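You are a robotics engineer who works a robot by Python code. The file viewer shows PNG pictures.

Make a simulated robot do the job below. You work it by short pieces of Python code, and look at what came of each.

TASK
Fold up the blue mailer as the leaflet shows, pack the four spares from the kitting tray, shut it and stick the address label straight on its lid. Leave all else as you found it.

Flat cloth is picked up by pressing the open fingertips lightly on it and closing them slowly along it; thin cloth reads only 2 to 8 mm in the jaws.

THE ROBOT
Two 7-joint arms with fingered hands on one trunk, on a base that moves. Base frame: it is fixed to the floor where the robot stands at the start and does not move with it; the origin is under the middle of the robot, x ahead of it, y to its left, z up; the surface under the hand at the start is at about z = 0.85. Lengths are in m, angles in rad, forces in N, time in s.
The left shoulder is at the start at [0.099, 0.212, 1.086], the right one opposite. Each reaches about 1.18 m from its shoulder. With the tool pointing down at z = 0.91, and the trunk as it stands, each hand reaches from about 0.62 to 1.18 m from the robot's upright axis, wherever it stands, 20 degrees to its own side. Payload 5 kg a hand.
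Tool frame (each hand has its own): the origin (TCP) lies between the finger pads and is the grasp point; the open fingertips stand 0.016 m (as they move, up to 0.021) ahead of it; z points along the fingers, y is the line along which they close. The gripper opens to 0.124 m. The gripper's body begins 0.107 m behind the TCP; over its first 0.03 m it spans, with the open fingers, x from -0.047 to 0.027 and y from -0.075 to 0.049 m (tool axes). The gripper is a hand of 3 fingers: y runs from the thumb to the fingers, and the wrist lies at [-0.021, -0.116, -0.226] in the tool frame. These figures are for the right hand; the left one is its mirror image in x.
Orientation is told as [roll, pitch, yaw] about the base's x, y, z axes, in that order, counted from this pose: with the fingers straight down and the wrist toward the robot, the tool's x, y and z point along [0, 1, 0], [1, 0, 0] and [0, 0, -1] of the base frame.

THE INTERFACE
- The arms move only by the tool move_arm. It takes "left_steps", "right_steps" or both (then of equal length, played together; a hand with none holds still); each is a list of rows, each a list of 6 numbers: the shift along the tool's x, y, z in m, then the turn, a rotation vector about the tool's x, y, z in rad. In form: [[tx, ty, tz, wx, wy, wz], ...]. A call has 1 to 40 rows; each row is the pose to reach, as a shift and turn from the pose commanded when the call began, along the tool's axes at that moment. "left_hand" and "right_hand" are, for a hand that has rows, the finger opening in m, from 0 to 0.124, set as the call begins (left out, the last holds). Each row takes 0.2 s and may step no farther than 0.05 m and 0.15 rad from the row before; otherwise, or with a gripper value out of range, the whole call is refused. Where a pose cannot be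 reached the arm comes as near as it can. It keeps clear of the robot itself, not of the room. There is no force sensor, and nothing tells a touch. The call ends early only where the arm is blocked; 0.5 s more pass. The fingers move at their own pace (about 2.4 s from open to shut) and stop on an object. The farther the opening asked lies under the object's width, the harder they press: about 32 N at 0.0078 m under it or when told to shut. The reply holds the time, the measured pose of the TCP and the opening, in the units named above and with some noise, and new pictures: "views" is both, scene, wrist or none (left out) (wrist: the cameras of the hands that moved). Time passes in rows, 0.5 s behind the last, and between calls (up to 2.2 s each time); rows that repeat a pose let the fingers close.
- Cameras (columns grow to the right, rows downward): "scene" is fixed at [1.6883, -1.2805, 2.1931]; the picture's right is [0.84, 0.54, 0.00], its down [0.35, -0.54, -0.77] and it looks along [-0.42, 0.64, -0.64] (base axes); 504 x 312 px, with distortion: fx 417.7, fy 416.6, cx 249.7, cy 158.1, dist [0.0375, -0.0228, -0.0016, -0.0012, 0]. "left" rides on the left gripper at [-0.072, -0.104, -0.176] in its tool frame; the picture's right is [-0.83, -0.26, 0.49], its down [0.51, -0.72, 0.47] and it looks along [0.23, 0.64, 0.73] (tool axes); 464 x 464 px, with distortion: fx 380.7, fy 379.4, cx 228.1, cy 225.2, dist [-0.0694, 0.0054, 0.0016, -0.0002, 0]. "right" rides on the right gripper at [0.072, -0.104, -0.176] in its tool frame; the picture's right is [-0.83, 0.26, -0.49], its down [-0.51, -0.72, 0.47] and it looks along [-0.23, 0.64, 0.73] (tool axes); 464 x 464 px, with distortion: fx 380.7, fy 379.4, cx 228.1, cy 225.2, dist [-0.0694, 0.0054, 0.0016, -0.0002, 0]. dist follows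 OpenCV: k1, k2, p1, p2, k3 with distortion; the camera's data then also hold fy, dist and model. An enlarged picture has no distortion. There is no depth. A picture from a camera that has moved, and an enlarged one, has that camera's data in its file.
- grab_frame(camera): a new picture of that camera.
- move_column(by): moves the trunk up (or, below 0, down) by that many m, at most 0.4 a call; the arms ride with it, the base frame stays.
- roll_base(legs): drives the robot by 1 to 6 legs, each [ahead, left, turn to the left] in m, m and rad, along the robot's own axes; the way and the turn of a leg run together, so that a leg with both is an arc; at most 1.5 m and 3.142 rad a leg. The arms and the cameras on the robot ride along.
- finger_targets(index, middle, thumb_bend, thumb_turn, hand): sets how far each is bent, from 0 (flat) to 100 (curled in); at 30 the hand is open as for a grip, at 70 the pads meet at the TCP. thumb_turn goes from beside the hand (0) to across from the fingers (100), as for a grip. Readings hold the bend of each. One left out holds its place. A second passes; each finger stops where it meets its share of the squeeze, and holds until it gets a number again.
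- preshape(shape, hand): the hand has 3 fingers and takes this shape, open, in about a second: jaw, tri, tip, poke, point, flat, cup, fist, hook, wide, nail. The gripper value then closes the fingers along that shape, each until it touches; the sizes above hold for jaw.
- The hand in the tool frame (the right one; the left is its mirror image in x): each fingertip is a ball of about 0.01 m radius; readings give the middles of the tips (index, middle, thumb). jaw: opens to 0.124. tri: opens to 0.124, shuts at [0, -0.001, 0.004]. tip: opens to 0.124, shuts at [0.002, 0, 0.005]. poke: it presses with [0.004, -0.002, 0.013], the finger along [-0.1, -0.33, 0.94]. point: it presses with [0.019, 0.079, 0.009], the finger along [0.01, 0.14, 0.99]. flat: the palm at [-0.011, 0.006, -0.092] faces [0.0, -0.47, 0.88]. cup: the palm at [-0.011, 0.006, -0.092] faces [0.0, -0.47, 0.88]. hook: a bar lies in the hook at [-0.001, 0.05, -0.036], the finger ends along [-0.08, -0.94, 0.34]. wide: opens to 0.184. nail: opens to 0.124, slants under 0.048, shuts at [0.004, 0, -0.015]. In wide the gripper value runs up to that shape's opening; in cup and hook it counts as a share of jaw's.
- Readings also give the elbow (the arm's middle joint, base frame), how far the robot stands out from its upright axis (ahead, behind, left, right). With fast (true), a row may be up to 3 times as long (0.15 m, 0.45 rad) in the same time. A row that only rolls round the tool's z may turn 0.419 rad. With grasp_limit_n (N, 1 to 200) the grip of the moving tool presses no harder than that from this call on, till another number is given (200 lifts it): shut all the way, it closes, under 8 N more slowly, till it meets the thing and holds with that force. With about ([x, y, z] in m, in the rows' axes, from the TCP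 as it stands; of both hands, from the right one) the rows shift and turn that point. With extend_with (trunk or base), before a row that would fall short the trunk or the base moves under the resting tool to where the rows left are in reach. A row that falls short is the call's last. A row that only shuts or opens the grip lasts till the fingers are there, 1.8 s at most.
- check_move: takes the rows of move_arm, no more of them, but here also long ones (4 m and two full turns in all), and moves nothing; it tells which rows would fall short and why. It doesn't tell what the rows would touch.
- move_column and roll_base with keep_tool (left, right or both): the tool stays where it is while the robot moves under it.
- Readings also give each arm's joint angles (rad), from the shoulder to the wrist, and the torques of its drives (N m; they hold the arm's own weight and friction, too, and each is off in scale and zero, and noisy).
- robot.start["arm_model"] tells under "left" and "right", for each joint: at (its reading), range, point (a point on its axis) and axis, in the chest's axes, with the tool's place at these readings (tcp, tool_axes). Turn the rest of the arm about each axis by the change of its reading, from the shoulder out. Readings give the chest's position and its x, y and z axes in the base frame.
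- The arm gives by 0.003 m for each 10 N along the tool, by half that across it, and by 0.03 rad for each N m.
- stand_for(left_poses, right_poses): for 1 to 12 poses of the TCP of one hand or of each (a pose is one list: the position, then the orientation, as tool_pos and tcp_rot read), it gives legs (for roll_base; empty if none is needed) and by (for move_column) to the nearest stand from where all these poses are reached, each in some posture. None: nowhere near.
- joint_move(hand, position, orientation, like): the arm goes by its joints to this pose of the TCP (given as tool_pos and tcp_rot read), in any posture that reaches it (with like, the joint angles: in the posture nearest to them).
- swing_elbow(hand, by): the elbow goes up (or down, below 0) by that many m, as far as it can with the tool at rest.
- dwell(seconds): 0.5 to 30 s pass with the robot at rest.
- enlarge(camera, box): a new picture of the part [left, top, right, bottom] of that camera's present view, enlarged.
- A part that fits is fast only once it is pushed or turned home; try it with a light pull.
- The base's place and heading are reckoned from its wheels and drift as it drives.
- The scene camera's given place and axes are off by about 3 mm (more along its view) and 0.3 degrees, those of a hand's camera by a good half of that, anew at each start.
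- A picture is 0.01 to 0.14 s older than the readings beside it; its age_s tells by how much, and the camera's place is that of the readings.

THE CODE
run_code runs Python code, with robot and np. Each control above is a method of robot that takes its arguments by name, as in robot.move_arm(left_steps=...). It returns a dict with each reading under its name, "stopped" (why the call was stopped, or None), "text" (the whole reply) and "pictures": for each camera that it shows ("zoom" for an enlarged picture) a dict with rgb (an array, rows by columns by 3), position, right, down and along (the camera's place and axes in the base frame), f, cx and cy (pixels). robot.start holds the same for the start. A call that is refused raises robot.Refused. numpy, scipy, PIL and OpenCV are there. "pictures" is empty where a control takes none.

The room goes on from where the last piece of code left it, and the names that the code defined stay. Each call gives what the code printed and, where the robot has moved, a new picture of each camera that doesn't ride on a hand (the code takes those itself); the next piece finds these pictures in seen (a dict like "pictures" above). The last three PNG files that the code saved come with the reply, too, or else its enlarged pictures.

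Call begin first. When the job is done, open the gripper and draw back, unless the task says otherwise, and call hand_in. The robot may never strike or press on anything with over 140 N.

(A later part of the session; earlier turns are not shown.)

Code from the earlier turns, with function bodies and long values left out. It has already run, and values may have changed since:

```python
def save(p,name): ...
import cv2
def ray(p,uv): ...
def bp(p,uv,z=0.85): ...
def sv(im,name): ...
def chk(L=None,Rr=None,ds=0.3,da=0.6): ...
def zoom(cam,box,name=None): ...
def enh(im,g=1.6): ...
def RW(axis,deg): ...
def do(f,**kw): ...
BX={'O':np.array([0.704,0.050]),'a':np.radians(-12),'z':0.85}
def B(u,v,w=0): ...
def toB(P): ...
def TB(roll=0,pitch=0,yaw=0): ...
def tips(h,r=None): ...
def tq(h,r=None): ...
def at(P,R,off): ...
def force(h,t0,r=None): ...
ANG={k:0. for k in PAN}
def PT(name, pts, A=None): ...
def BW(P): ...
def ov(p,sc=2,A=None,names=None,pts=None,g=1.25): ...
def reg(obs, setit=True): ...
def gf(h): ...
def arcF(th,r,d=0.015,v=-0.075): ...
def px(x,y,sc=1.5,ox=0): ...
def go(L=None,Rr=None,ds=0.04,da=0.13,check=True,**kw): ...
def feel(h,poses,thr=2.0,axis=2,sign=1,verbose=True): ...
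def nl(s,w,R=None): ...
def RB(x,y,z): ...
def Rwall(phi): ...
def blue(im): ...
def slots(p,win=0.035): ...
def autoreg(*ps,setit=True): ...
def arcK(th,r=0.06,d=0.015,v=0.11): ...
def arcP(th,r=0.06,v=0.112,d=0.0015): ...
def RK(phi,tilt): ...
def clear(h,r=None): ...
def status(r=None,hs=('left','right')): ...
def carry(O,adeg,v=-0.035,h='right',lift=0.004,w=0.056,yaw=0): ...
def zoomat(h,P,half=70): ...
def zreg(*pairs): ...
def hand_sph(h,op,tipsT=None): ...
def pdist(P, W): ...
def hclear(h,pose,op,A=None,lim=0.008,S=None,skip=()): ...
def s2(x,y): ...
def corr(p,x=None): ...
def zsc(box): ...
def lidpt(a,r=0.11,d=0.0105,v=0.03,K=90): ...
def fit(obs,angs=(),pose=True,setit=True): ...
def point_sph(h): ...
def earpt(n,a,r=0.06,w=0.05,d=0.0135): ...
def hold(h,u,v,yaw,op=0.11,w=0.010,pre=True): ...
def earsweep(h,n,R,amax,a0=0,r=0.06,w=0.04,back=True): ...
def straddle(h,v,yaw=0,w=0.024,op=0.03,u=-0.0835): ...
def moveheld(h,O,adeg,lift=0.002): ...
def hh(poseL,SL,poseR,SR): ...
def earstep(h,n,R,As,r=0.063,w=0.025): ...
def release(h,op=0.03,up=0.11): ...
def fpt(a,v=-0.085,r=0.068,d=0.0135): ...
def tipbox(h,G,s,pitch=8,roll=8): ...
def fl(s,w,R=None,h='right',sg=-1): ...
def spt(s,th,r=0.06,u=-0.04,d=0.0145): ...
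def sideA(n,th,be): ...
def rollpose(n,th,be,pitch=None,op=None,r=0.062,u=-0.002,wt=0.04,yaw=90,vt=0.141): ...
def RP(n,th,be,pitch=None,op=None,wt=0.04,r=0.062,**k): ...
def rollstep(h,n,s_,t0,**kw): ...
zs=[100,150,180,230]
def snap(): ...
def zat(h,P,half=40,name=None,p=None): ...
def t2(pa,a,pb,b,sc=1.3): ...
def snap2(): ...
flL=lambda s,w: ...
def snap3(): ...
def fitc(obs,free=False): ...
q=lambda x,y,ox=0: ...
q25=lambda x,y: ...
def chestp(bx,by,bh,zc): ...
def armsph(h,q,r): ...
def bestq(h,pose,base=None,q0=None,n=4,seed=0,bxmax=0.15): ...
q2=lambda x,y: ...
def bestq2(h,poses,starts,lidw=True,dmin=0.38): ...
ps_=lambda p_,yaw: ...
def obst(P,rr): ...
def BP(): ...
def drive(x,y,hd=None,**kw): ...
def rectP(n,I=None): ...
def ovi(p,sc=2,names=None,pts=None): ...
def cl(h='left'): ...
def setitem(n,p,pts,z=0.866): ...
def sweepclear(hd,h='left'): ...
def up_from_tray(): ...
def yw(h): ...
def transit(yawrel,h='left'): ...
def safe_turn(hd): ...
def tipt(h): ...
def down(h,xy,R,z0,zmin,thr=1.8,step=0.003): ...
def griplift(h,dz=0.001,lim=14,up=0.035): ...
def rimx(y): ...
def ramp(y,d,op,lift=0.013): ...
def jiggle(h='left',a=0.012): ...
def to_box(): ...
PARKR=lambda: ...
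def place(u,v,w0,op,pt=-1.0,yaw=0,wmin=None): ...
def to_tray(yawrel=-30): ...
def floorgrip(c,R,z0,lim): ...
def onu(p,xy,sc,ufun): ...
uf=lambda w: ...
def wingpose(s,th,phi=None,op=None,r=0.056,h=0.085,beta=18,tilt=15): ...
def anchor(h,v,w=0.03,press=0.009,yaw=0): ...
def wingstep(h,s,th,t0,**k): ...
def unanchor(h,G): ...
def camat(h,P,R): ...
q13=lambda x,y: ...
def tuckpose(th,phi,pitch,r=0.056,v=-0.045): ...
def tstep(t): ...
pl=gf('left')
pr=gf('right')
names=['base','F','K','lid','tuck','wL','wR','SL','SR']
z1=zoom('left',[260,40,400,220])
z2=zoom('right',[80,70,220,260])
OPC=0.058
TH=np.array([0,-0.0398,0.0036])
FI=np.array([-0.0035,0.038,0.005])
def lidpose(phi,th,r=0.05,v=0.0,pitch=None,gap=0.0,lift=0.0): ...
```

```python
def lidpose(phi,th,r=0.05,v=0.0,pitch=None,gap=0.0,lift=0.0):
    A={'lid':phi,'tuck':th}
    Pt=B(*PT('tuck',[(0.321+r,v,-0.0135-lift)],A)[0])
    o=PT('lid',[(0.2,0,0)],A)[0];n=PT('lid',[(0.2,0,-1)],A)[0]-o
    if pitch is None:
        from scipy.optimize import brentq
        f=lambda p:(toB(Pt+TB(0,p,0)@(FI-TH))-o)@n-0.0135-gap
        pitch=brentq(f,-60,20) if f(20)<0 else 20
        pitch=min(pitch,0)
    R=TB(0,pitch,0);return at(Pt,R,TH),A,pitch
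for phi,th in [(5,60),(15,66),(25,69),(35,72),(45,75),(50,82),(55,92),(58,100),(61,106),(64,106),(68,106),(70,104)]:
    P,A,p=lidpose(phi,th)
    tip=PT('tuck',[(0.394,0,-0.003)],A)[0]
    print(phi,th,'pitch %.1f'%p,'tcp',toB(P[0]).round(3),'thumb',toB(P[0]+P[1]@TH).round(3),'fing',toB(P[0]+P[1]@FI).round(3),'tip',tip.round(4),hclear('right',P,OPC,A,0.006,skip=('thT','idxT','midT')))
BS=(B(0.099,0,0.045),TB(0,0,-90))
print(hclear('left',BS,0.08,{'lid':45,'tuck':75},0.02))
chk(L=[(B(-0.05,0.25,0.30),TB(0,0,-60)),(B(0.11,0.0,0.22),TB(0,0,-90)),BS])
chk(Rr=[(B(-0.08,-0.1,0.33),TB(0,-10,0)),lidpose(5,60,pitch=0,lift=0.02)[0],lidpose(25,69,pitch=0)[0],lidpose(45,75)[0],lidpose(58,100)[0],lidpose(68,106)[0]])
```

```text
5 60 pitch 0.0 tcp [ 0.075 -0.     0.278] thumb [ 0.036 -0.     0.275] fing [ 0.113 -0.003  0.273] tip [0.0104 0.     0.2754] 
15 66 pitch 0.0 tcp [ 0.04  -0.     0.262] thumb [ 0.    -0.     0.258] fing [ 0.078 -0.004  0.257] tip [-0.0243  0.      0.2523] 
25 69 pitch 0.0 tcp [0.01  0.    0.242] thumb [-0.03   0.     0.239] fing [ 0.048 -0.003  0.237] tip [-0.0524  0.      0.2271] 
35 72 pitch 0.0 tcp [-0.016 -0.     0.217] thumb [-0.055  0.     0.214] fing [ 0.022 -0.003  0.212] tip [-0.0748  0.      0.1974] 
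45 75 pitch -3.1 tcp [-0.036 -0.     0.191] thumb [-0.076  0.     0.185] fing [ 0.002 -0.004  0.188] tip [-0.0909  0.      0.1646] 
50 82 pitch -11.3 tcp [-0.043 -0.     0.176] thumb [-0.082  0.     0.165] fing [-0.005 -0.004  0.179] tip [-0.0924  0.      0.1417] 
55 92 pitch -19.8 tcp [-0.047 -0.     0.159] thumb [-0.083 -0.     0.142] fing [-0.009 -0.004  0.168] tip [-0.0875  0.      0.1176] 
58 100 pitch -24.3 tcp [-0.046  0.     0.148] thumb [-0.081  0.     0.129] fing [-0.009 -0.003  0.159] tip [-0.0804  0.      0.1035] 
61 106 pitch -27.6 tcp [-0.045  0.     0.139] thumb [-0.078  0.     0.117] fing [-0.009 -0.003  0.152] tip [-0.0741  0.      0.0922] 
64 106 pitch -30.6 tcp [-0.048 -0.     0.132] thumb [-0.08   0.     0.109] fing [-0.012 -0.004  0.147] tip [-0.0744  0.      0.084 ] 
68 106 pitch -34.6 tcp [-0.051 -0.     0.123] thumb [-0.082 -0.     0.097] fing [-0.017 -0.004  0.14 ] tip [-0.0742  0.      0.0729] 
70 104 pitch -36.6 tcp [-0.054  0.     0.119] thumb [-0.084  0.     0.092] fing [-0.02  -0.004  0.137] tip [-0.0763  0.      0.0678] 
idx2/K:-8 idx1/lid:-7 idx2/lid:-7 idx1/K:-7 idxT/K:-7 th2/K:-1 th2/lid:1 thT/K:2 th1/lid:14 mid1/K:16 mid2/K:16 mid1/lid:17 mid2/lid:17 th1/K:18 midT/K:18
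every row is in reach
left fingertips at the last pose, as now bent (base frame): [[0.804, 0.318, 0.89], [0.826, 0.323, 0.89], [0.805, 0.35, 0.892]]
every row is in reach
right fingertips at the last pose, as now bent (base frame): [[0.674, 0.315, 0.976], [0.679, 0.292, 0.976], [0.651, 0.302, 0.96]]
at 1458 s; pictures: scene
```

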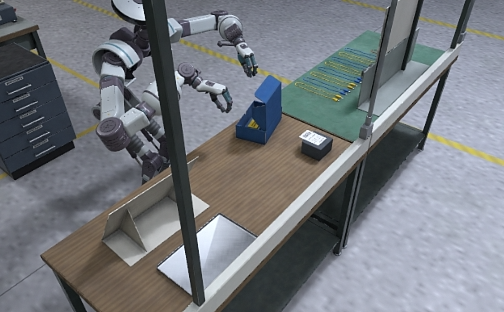

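```python
r=go(Rr=[(B(-0.09,-0.17,0.32),TB(0,-10,0)),(B(0.06,0,0.325),TB(0,0,0)),lidpose(5,60,pitch=0,lift=0.012)[0]],rh=OPC,ds=0.03)
do('dwell',seconds=0.5)
print(tipt('right').round(4),[toB(t).round(3) for t in tips('right')])
T0R=tq('right')
pl=gf('left');pr=gf('right')
sv(ov(pl,names=names),'a.png');sv(ov(pr,names=names),'b.png');save(zsc([225,55,315,155]),'c.png')
```

```text
right pos [0.7913 0.3309 1.1396] rpy [-0.001 -0.003  0.207] open 0.0541 err [1.5237 0.0023 0.6933] ang 0.003 q [2.053, 0.387, -1.115, 1.506, 0.916, -1.655, 0.946] elb [0.5427, -0.0904, 1.1812]
  clearance (table,stand) [('right', 0.268, 0.244)]
[[ 0.0084  0.0392  0.0052]
 [-0.0158  0.0389  0.0042]
 [-0.0008 -0.0387  0.0036]] [array([0.122, 0.008, 0.284]), array([ 0.121, -0.016,  0.285]), array([ 0.044, -0.001,  0.286])]
at 1462 s; pictures: scene, a.png, b.png, c.png
```

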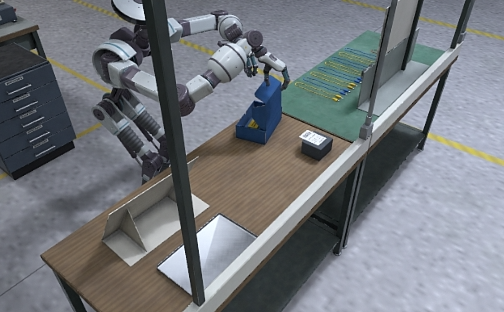

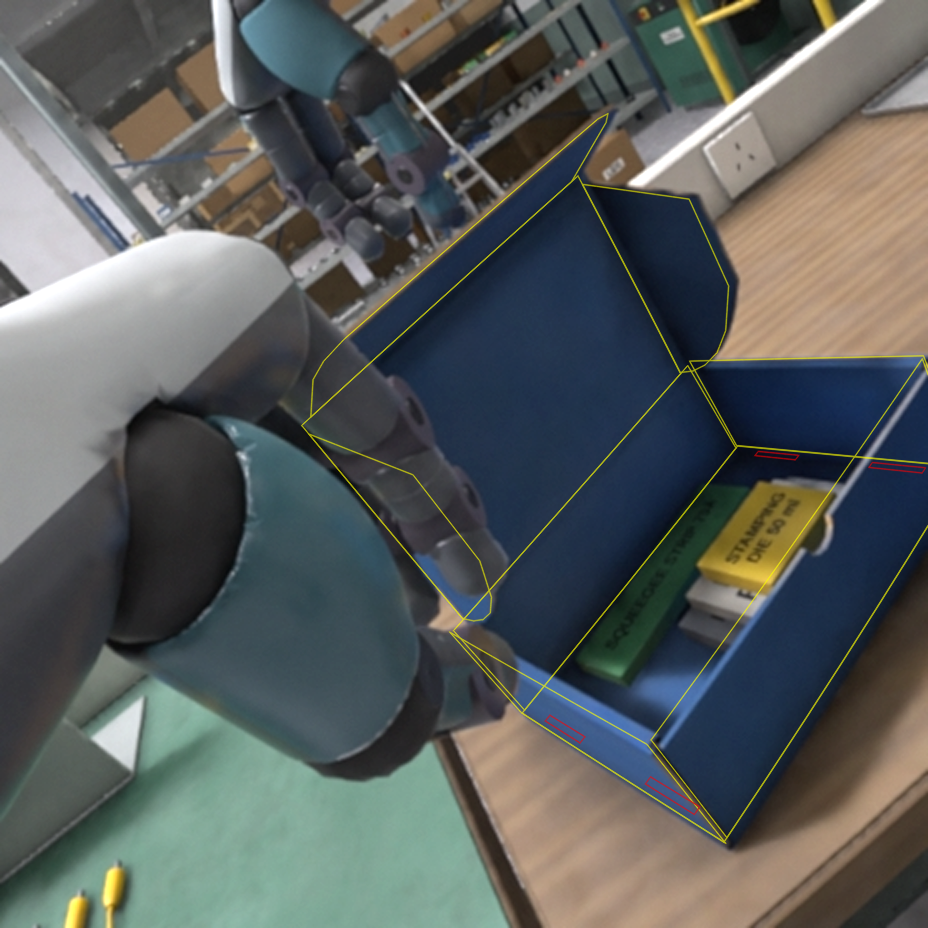

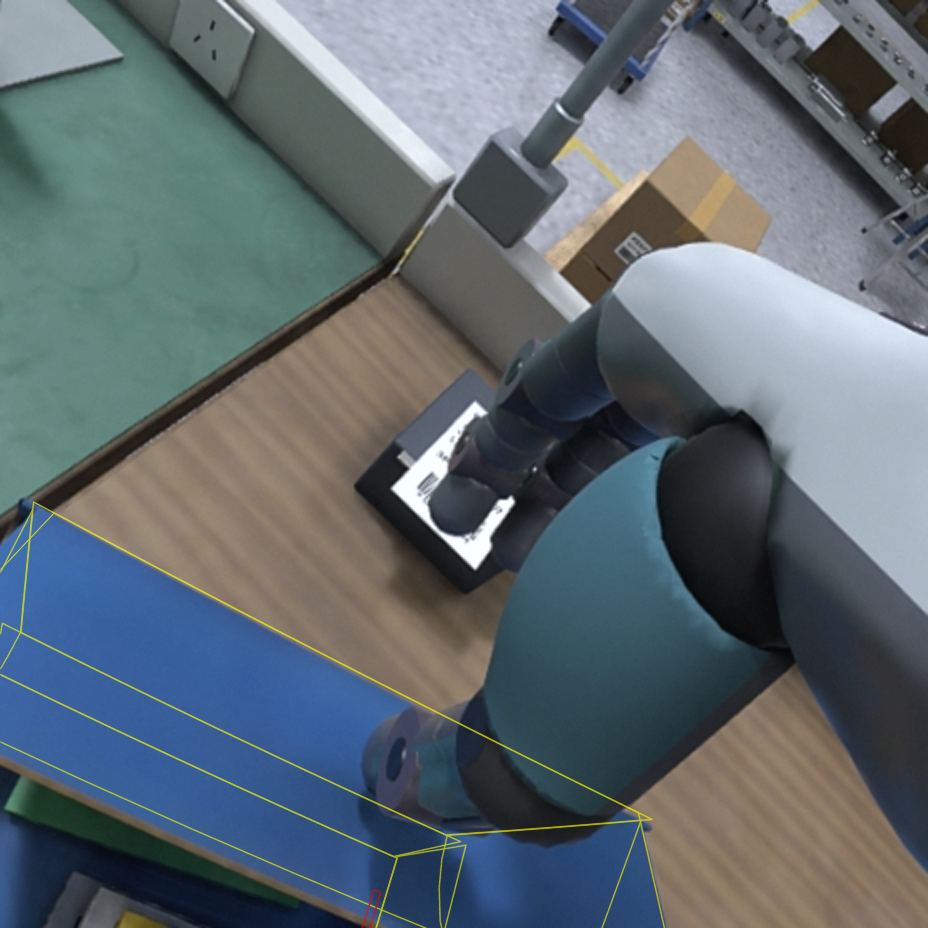

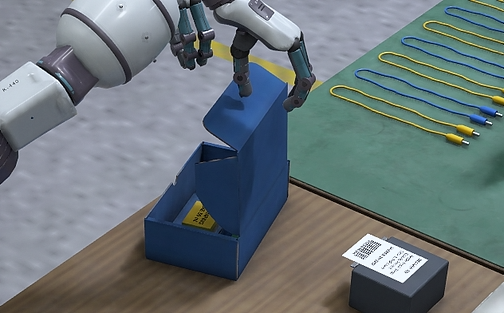

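```python
TH=np.array([-0.0008,-0.0387,0.0036]);FI=np.array([-0.0035,0.039,0.005])
def lidstep(seq,show=True,**kw):
    W=[lidpose(*s,**kw)[0] for s in seq]
    go(Rr=W,ds=0.007,da=0.04)
    print('F',(-force('right',T0R)).round(1),'tips',[toB(t).round(3) for t in tips('right')])
    ANG['lid'],ANG['tuck']=seq[-1][:2]
    if show: look()
def look():
    global pl,pr,zs
    pl=gf('left');pr=gf('right');zs=zsc([225,70,305,150])
    sv(ov(pl,names=names),'a.png');sv(ov(pr,names=names),'b.png');sv(cv2.resize(np.asarray(zs['rgb']).astype(np.uint8),None,fx=1.6,fy=1.6,interpolation=cv2.INTER_CUBIC),'c.png')
lidstep([(5,60),(10,64),(15,66),(20,68),(25,69)],pitch=0)
```

```text
right pos [0.7201 0.3171 1.0921] rpy [-0.001 -0.001  0.207] open 0.058 err [ 0.9123  0.2431 -0.0913] ang 0.001 q [1.963, 0.463, -1.121, 1.758, 0.892, -1.716, 1.087] elb [0.5351, -0.1304, 1.1452]
  clearance (table,stand) [('right', 0.231, 0.211)]
F [-0.9 -2.4  2.6] tips [array([0.049, 0.009, 0.237]), array([ 0.049, -0.015,  0.238]), array([-0.03 ,  0.001,  0.238])]
at 1465 s; pictures: scene, a.png, b.png, c.png
```

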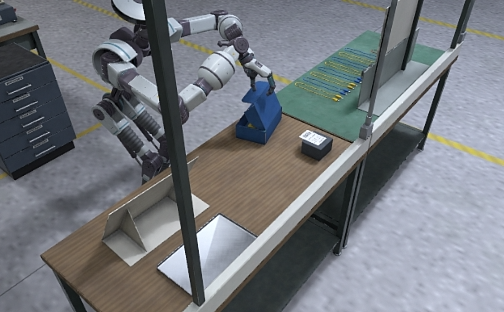

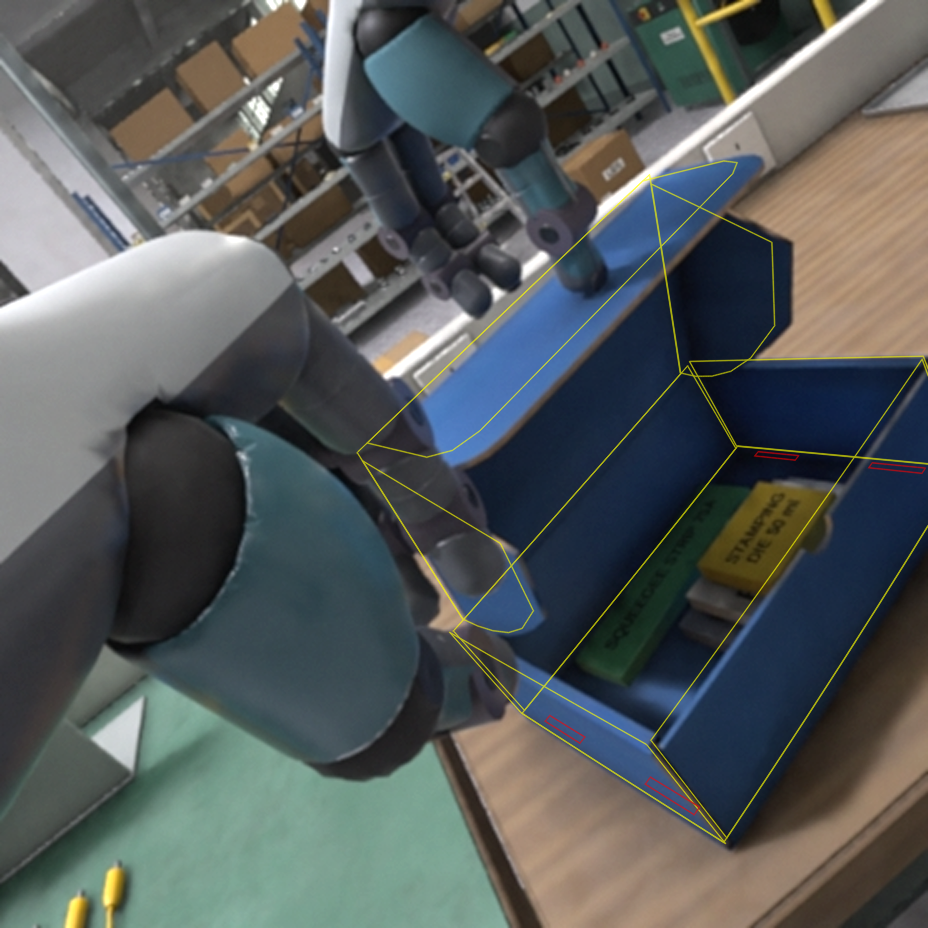

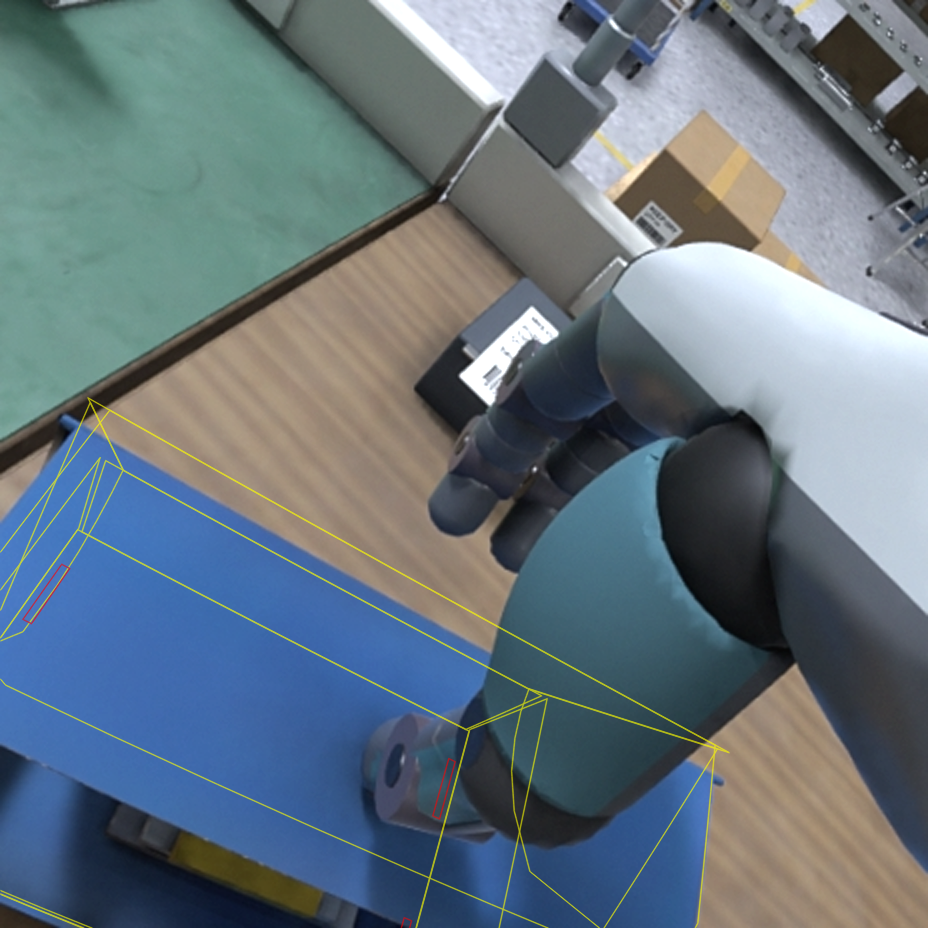

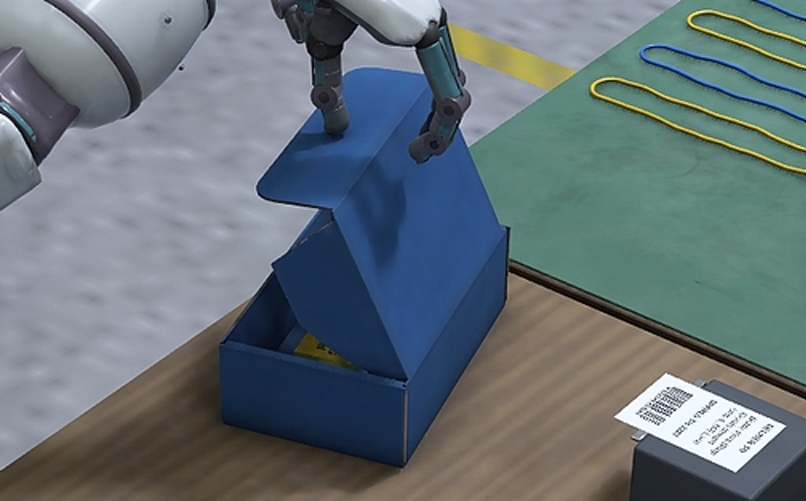

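```python
lidstep([(30,70),(35,72),(39,73),(43,74)],pitch=0)
```

```text
right pos [0.6781 0.3097 1.0438] rpy [-0.003 -0.001  0.21 ] open 0.0583 err [ 0.3594  1.5674 -1.0159] ang 0.004 q [1.906, 0.504, -1.15, 1.894, 0.862, -1.73, 1.176] elb [0.5269, -0.1485, 1.116]
  clearance (table,stand) [('right', 0.202, 0.194)]
F [-2.6 -3.2  7.5] tips [array([0.006, 0.011, 0.189]), array([ 0.006, -0.013,  0.19 ]), array([-0.073,  0.002,  0.19 ])]
at 1468 s; pictures: scene, a.png, b.png, c.png
```

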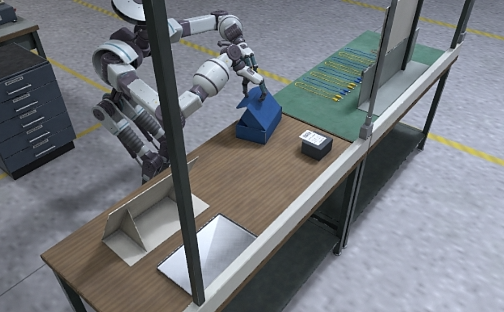

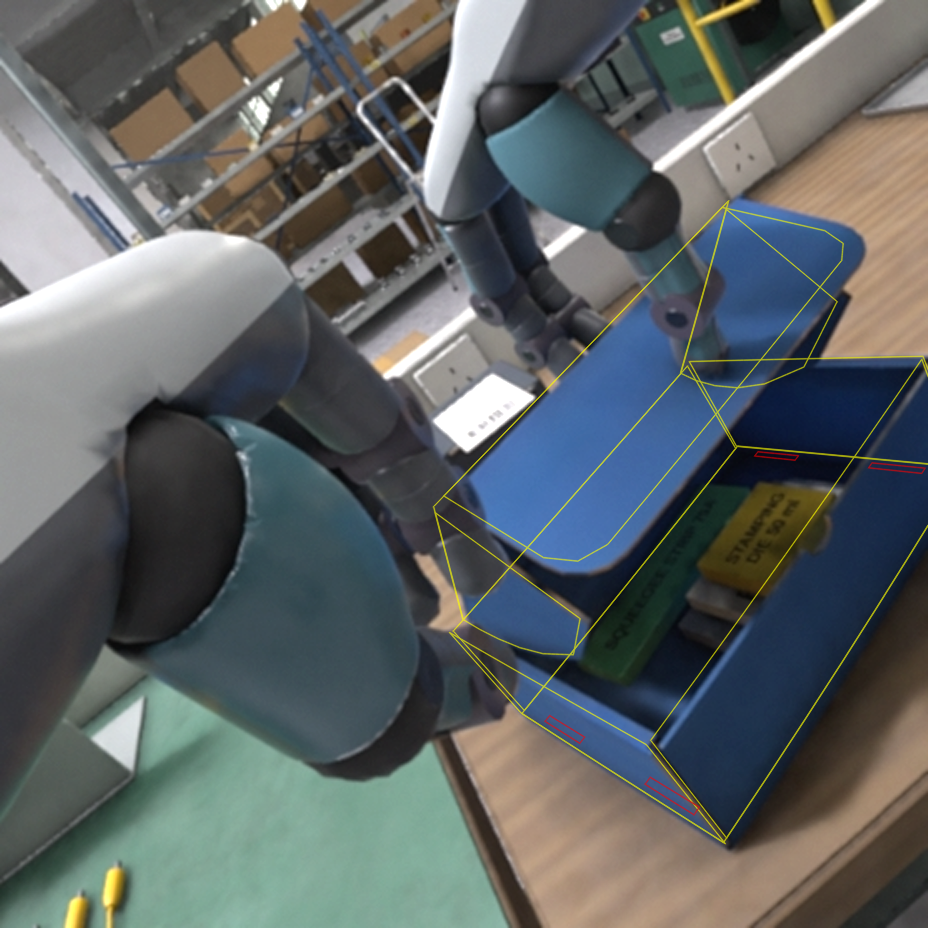

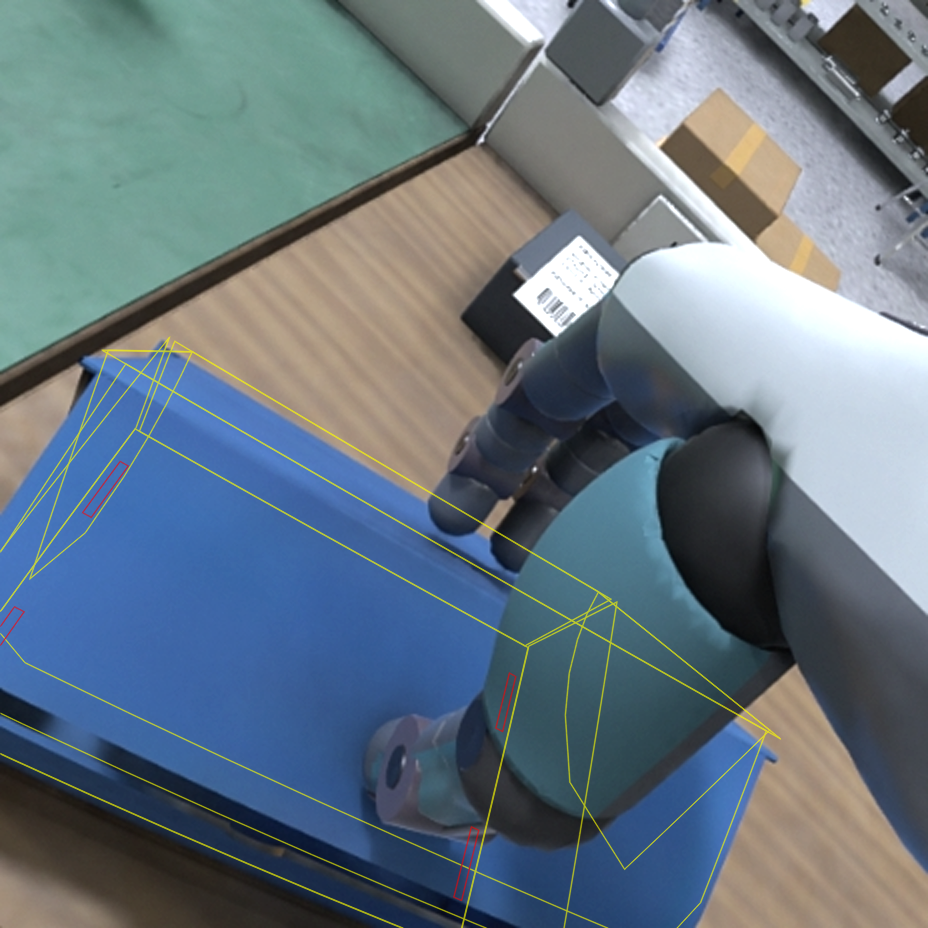

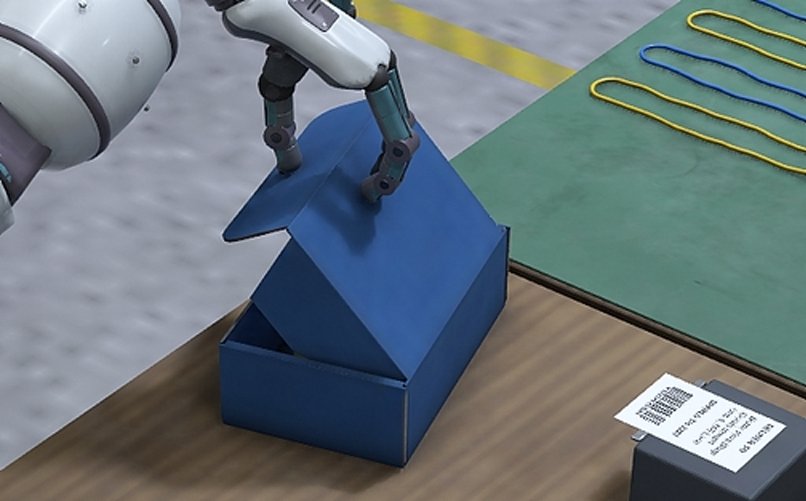

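```python
za=zoom('left',[220,80,450,310]);zb=zoom('right',[0,160,300,460])
up=lambda p,g=1.4:enh(cv2.resize(np.asarray(p['rgb']).astype(np.uint8),None,fx=2,fy=2,interpolation=cv2.INTER_CUBIC),g)
sv(up(za),'a.png');sv(up(zb),'b.png');sv(up(pr),'c.png')
```

```text
at 1468 s; pictures: a.png, b.png, c.png
```

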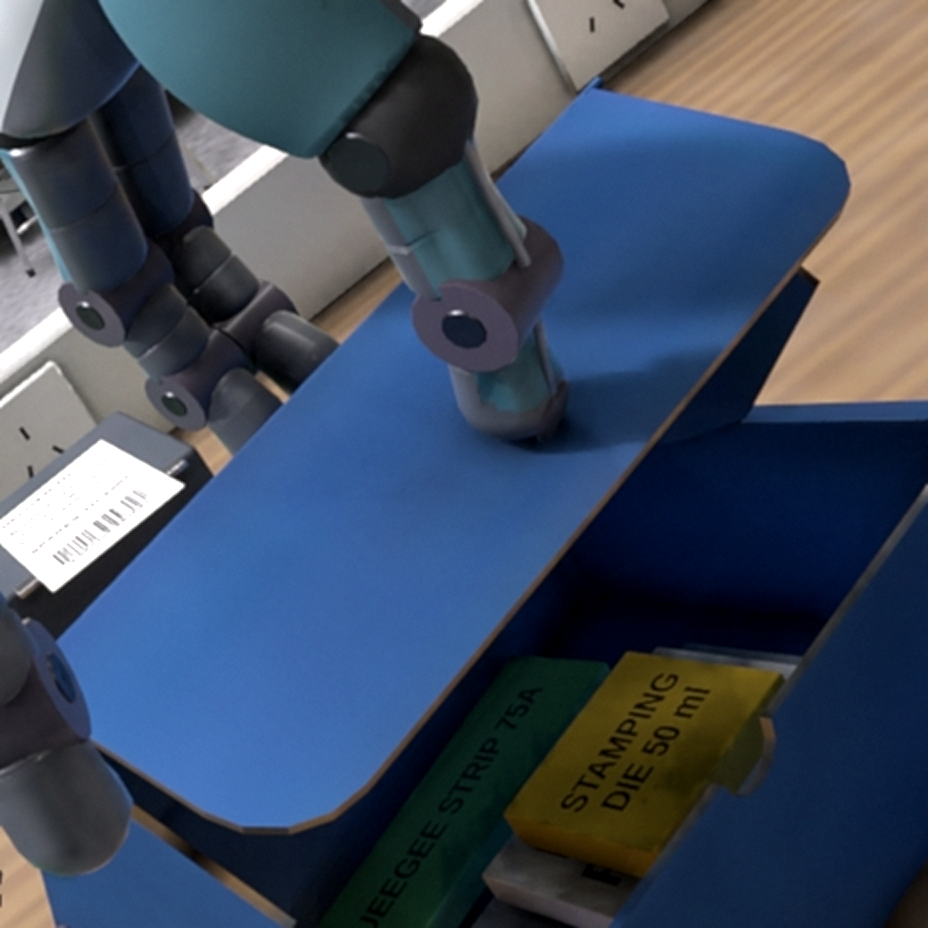

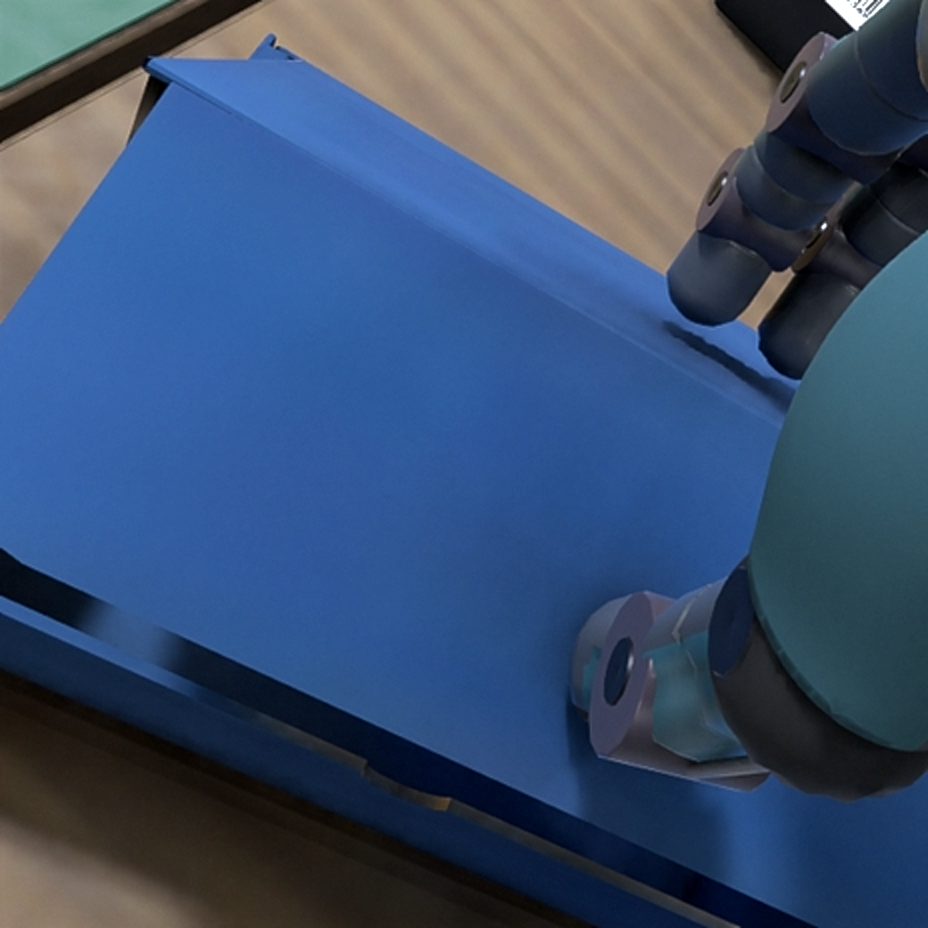

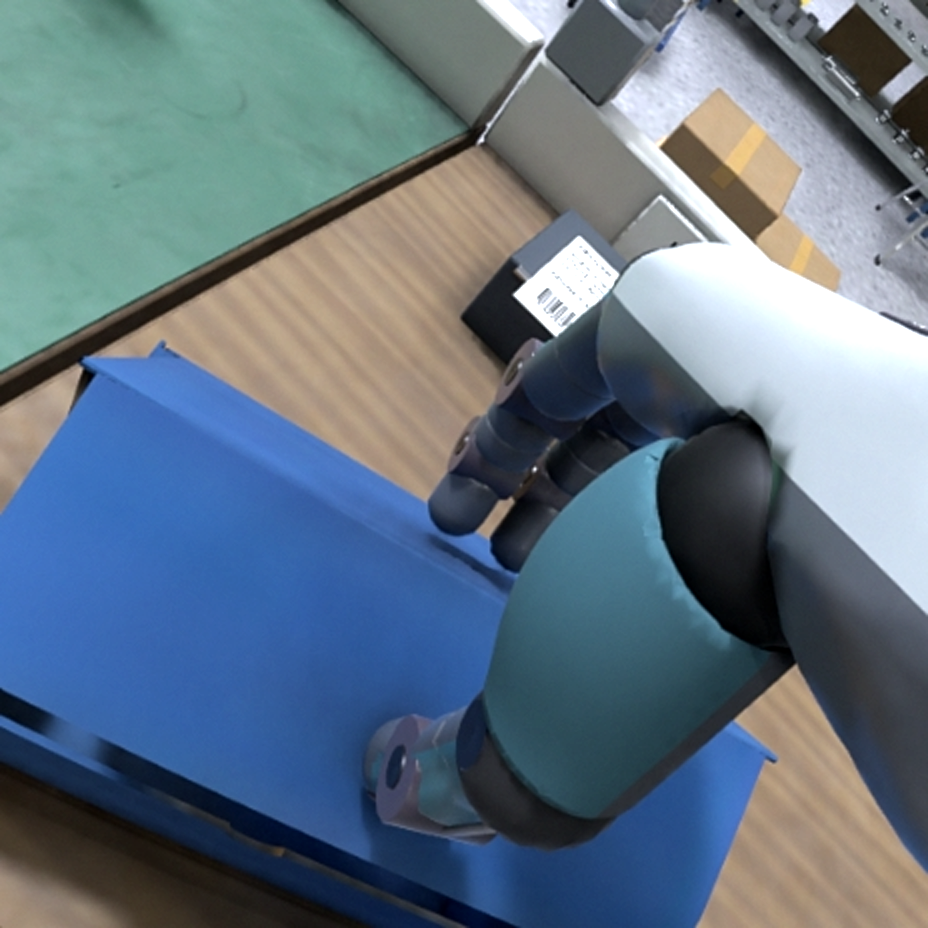

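```python
def uw(obs):
    Am=[];b=[]
    for p,xy in obs:
        o,v=ray(p,q2(*xy));o_=toB(o);v_=toB(o+v)-o_
        n=np.array([-v_[2],v_[0]]);n/=np.linalg.norm(n);Am.append(n);b.append(n@o_[[0,2]])
    Am=np.array(Am);b=np.array(b);x=np.linalg.lstsq(Am,b,rcond=None)[0]
    return x.round(4),((Am@x-b)*1000).round(1)
tip=uw([(za,(365,788)),(za,(600,503)),(za,(830,222)),(zb,(20,562)),(zb,(400,735)),(zb,(810,925))]);print('tip',tip)
cr=uw([(za,(60,638)),(za,(594,84)),(zb,(160,74)),(zb,(780,425)),(pr,(770,761))]);print('crease',cr)
fw=uw([(za,(922,490)),(za,(640,885)),(zb,(5,598)),(zb,(360,757)),(zb,(760,925))]);print('front inner top',fw)
print('model crease',PT('lid',[(0.321,0,-0.0015)],{'lid':45}),'tip',PT('tuck',[(0.394,0,-0.003)],{'lid':45,'tuck':74}))
d=tip[0]-cr[0];print('tuck len',np.linalg.norm(d),'dir',np.degrees(np.arctan2(-d[0],d[1])))
d=cr[0]-[0.084,0.0815];print('lid len',np.linalg.norm(d),'dir',np.degrees(np.arctan2(-d[0],d[1])))
print('notch',toB(bp(zb,q2(365,760),0.932)),toB(bp(zb,q2(450,800),0.932)),'back-left top',toB(bp(zb,q2(272,38),0.932)))
print('hinge edge',[toB(bp(zb,q2(*x),0.934)).round(4) for x in [(300,60),(660,272)]])
```

```text
tip (array([-0.0945,  0.1652]), array([-0.1,  0.1, -0. , -0.7, -0.2,  0.9]))
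crease (array([-0.0289,  0.201 ]), array([-0.3,  0.4, -0.8, -0.9,  1.7]))
front inner top (array([-0.0828,  0.0758]), array([-0.1,  0.1, -0.1,  0.7, -0.6]))
model crease [[-0.0243  0.      0.1978]] tip [[-0.0915  0.      0.1658]]
tuck len 0.07473285756613353 dir 118.62269712402627
lid len 0.16439787103244372 dir 43.37327654295045
notch [-0.0847  0.0139  0.082 ] [-0.0853 -0.0084  0.082 ] back-left top [0.0793 0.1284 0.082 ]
hinge edge [array([0.076, 0.118, 0.084]), array([ 0.076 , -0.0099,  0.084 ])]
at 1468 s; pictures: none, as the robot has not moved
```

```python
ub=np.array([np.cos(BX['a']),np.sin(BX['a']),0]);vb=np.array([-np.sin(BX['a']),np.cos(BX['a']),0])
BX['O']=BX['O']-0.0025*ub[:2]
ANG['lid']=44.5;ANG['tuck']=75
RBS=RW(vb,10)@TB(0,0,-85)
for u in(0.115,0.102,0.1):print(u,hclear('left',(B(u,0,0.064),RBS),0.08,None,0.012))
W=[(B(-0.06,0.26,0.27),TB(0,-10,-50)),(B(0.13,0.17,0.19),RBS),(B(0.135,0,0.15),RBS)]
chk(L=W+[(B(0.115,0,0.064),RBS),(B(0.1,0,0.064),RBS)])
r=go(L=W,lh=0.08,ds=0.03,da=0.1)
print([toB(t).round(3) for t in tips('left')],[toB(t).round(3) for t in tips('right')])
look()
```

```text
0.115 
0.102 idxT/K:-0 thT/K:0 th2/K:1 th2/lid:2 idx2/K:2 idx2/lid:4 thT/lid:12
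0.1 idxT/K:-2 thT/K:-2 th2/K:-1 th2/lid:-0 idx2/K:0 idx2/lid:2 thT/lid:11
every row is in reach
left fingertips at the last pose, as now bent (base frame): [[0.803, 0.317, 0.91], [0.825, 0.324, 0.906], [0.802, 0.349, 0.911]]
left pos [0.8422 0.3408 1.0011] rpy [-0.171  0.015 -1.277] open 0.0781 err [ 1.8507 -0.743   1.1   ] ang 0.003 q [2.028, 0.169, -1.187, 0.625, 1.847, -1.534, -0.984] elb [0.429, 0.5186, 1.1691]
  clearance (table,stand) [('left', 0.261, 0.676)]
[array([ 0.132, -0.051,  0.148]), array([ 0.156, -0.049,  0.143]), array([0.132, 0.049, 0.149])] [array([0.009, 0.01 , 0.189]), array([ 0.008, -0.014,  0.19 ]), array([-0.071,  0.002,  0.191])]
at 1472 s; pictures: scene, a.png, b.png, c.png
```

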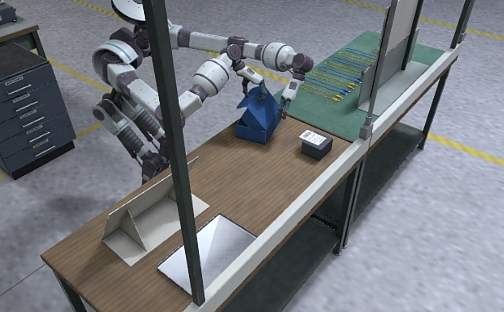

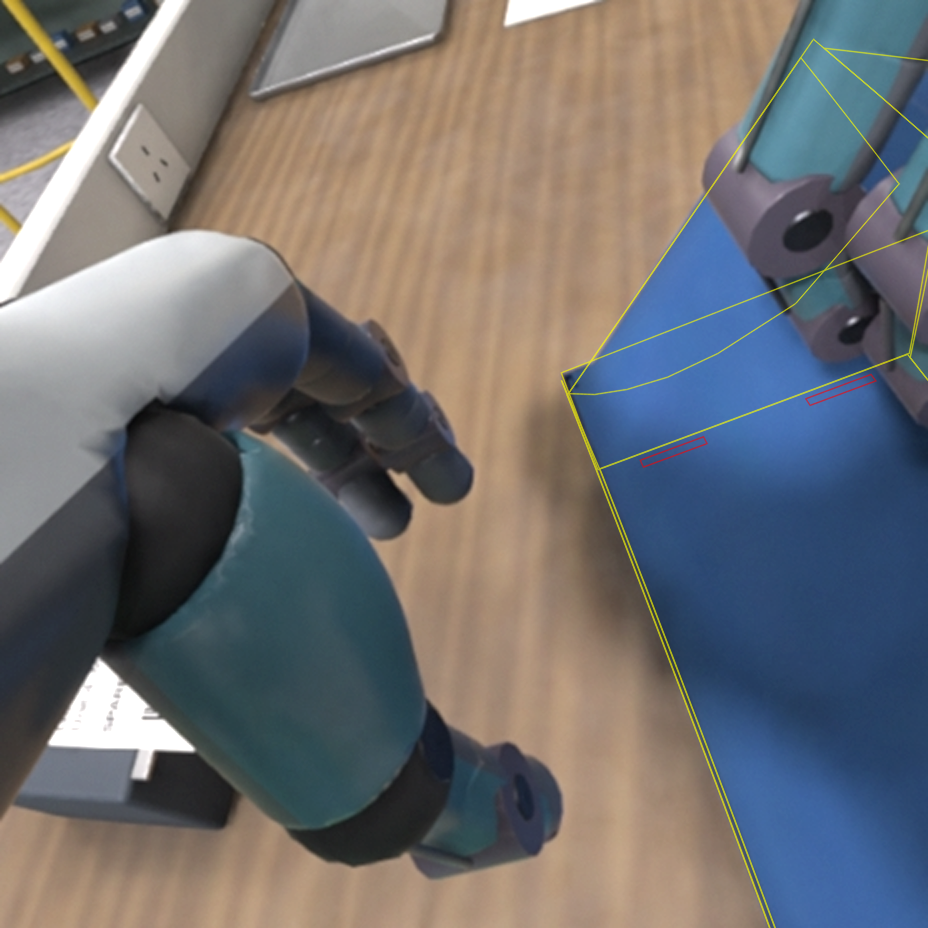

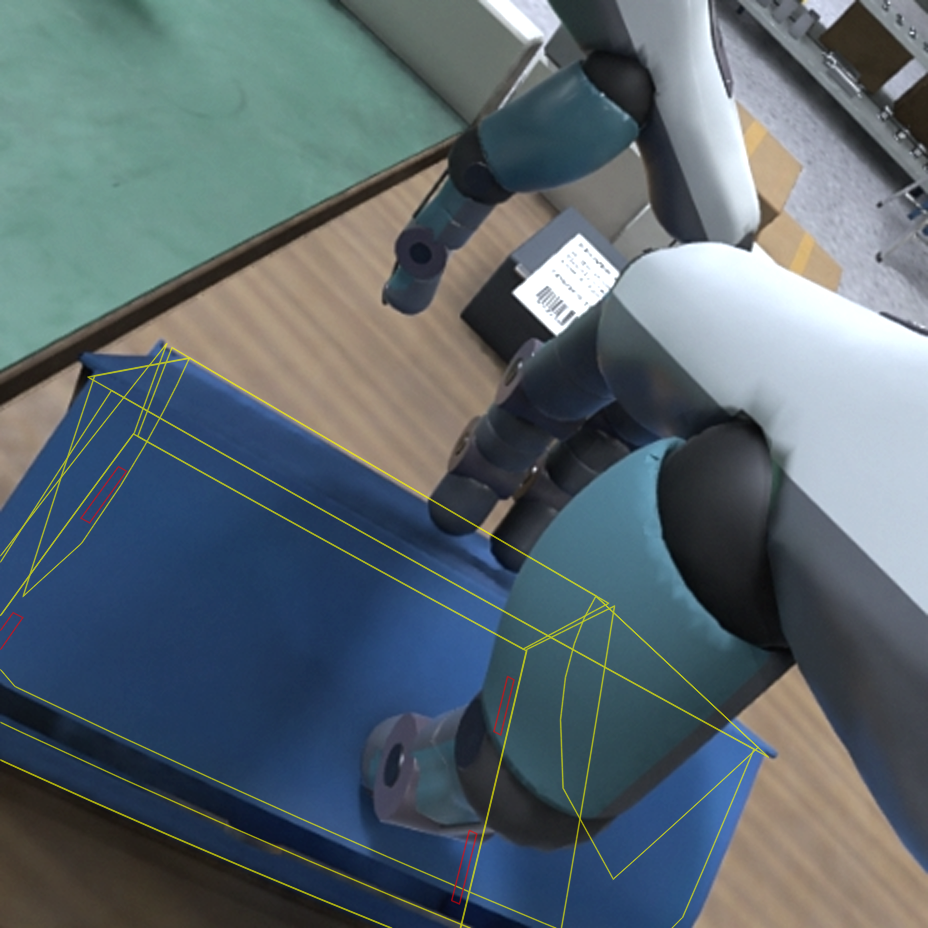

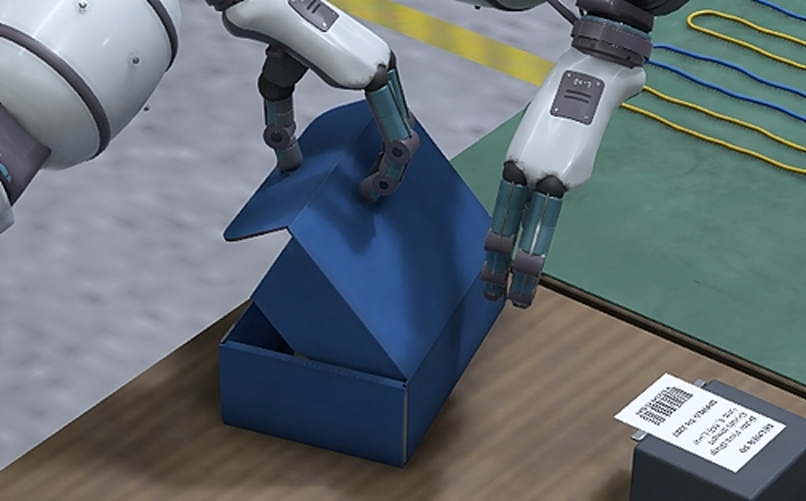

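```python
go(L=[(B(0.116,0,0.064),RBS)],ds=0.02,quiet=True)
T0L=tq('left')
for u in (0.108,0.103,0.1005):
    go(L=[(B(u,0,0.064),RBS)],ds=0.004,quiet=True)
    print(u,(-force('left',T0L)).round(1),[toB(t).round(4) for t in tips('left')])
look()
```

```text
0.108 [-0.6  0.8  1.6] [array([ 0.1039, -0.05  ,  0.0611]), array([ 0.1278, -0.0473,  0.0568]), array([0.104 , 0.0514, 0.0625])]
0.103 [ 0.  -0.2  0. ] [array([ 0.1002, -0.0507,  0.0594]), array([ 0.1241, -0.048 ,  0.0551]), array([0.1003, 0.0508, 0.0608])]
0.1005 [-1.3  0.8  1. ] [array([ 0.0976, -0.0486,  0.0611]), array([ 0.1215, -0.0459,  0.0568]), array([0.0977, 0.0528, 0.0625])]
at 1476 s; pictures: scene, a.png, b.png, c.png
```

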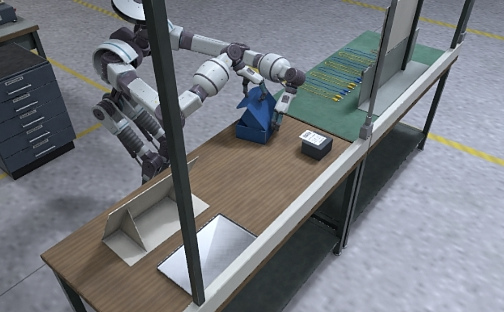

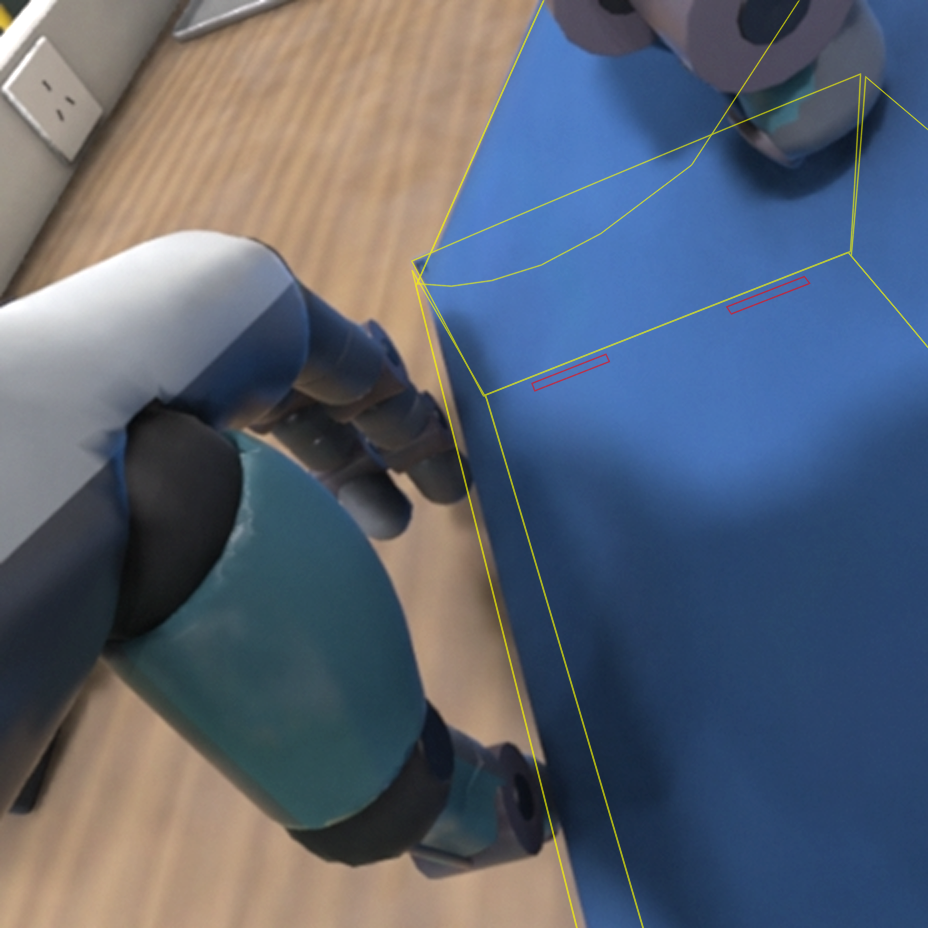

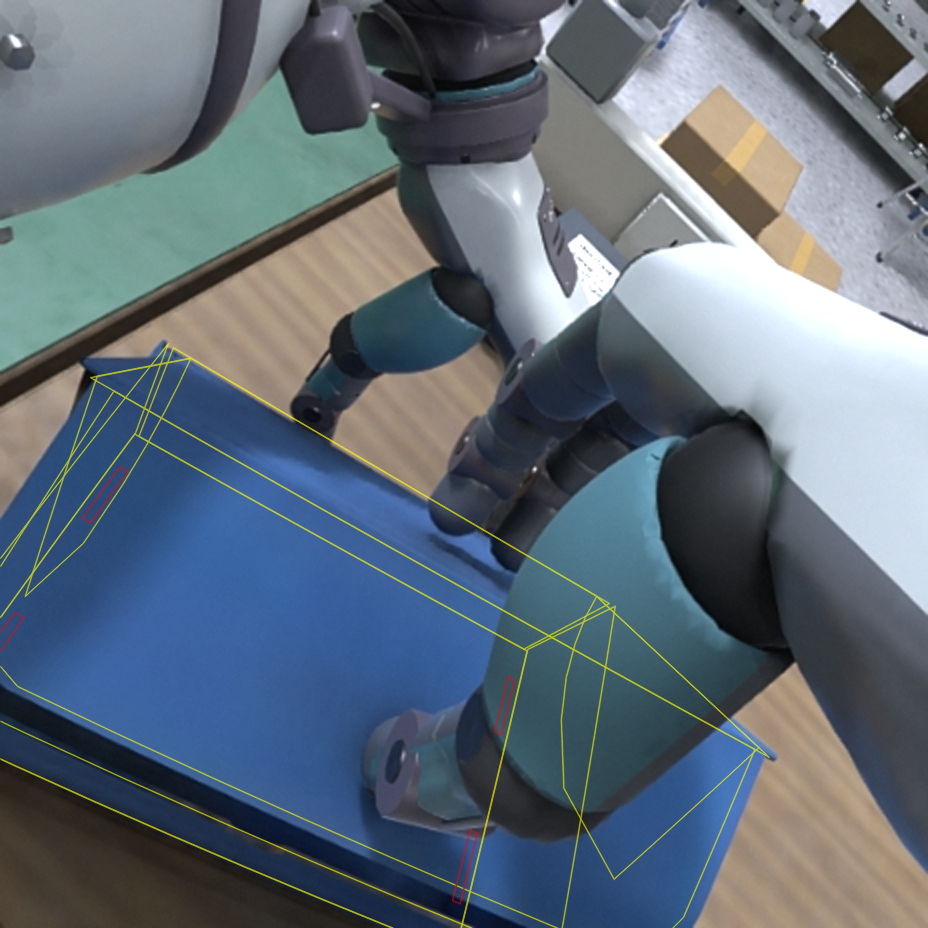

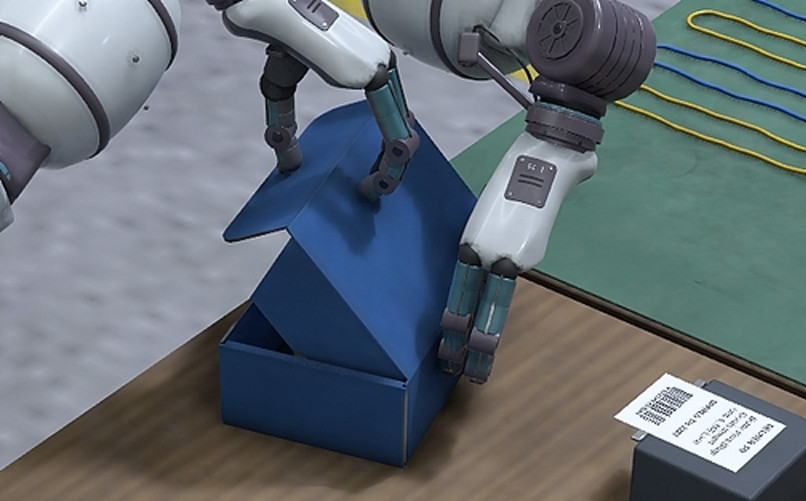

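```python
go(L=[(B(0.098,0,0.064),RBS)],ds=0.004,quiet=True)
ANG['lid']=44.5
lidstep([(45,77),(47,82),(49,88),(51,94),(53,99)],r=0.047)
print('left',(-force('left',T0L)).round(1),[toB(t).round(4) for t in tips('left')])
```

```text
right pos [0.6691 0.3064 1.0108] rpy [ 0.002 -0.265  0.207] open 0.0582 err [-0.9111 -0.1056  0.7989] ang 0.006 q [1.831, 0.569, -1.25, 2.075, 0.543, -1.644, 1.302] elb [0.5109, -0.1796, 1.0888]
  clearance (table,stand) [('right', 0.175, 0.178)]
F [-2.7  1.1 10.2] tips [array([-0.001,  0.009,  0.166]), array([-0.001, -0.015,  0.167]), array([-0.078,  0.001,  0.146])]
left [1.4 0.4 0.7] [array([ 0.0931, -0.0515,  0.0608]), array([ 0.117 , -0.0488,  0.0565]), array([0.0928, 0.0495, 0.0621])]
at 1479 s; pictures: scene, a.png, b.png, c.png
```

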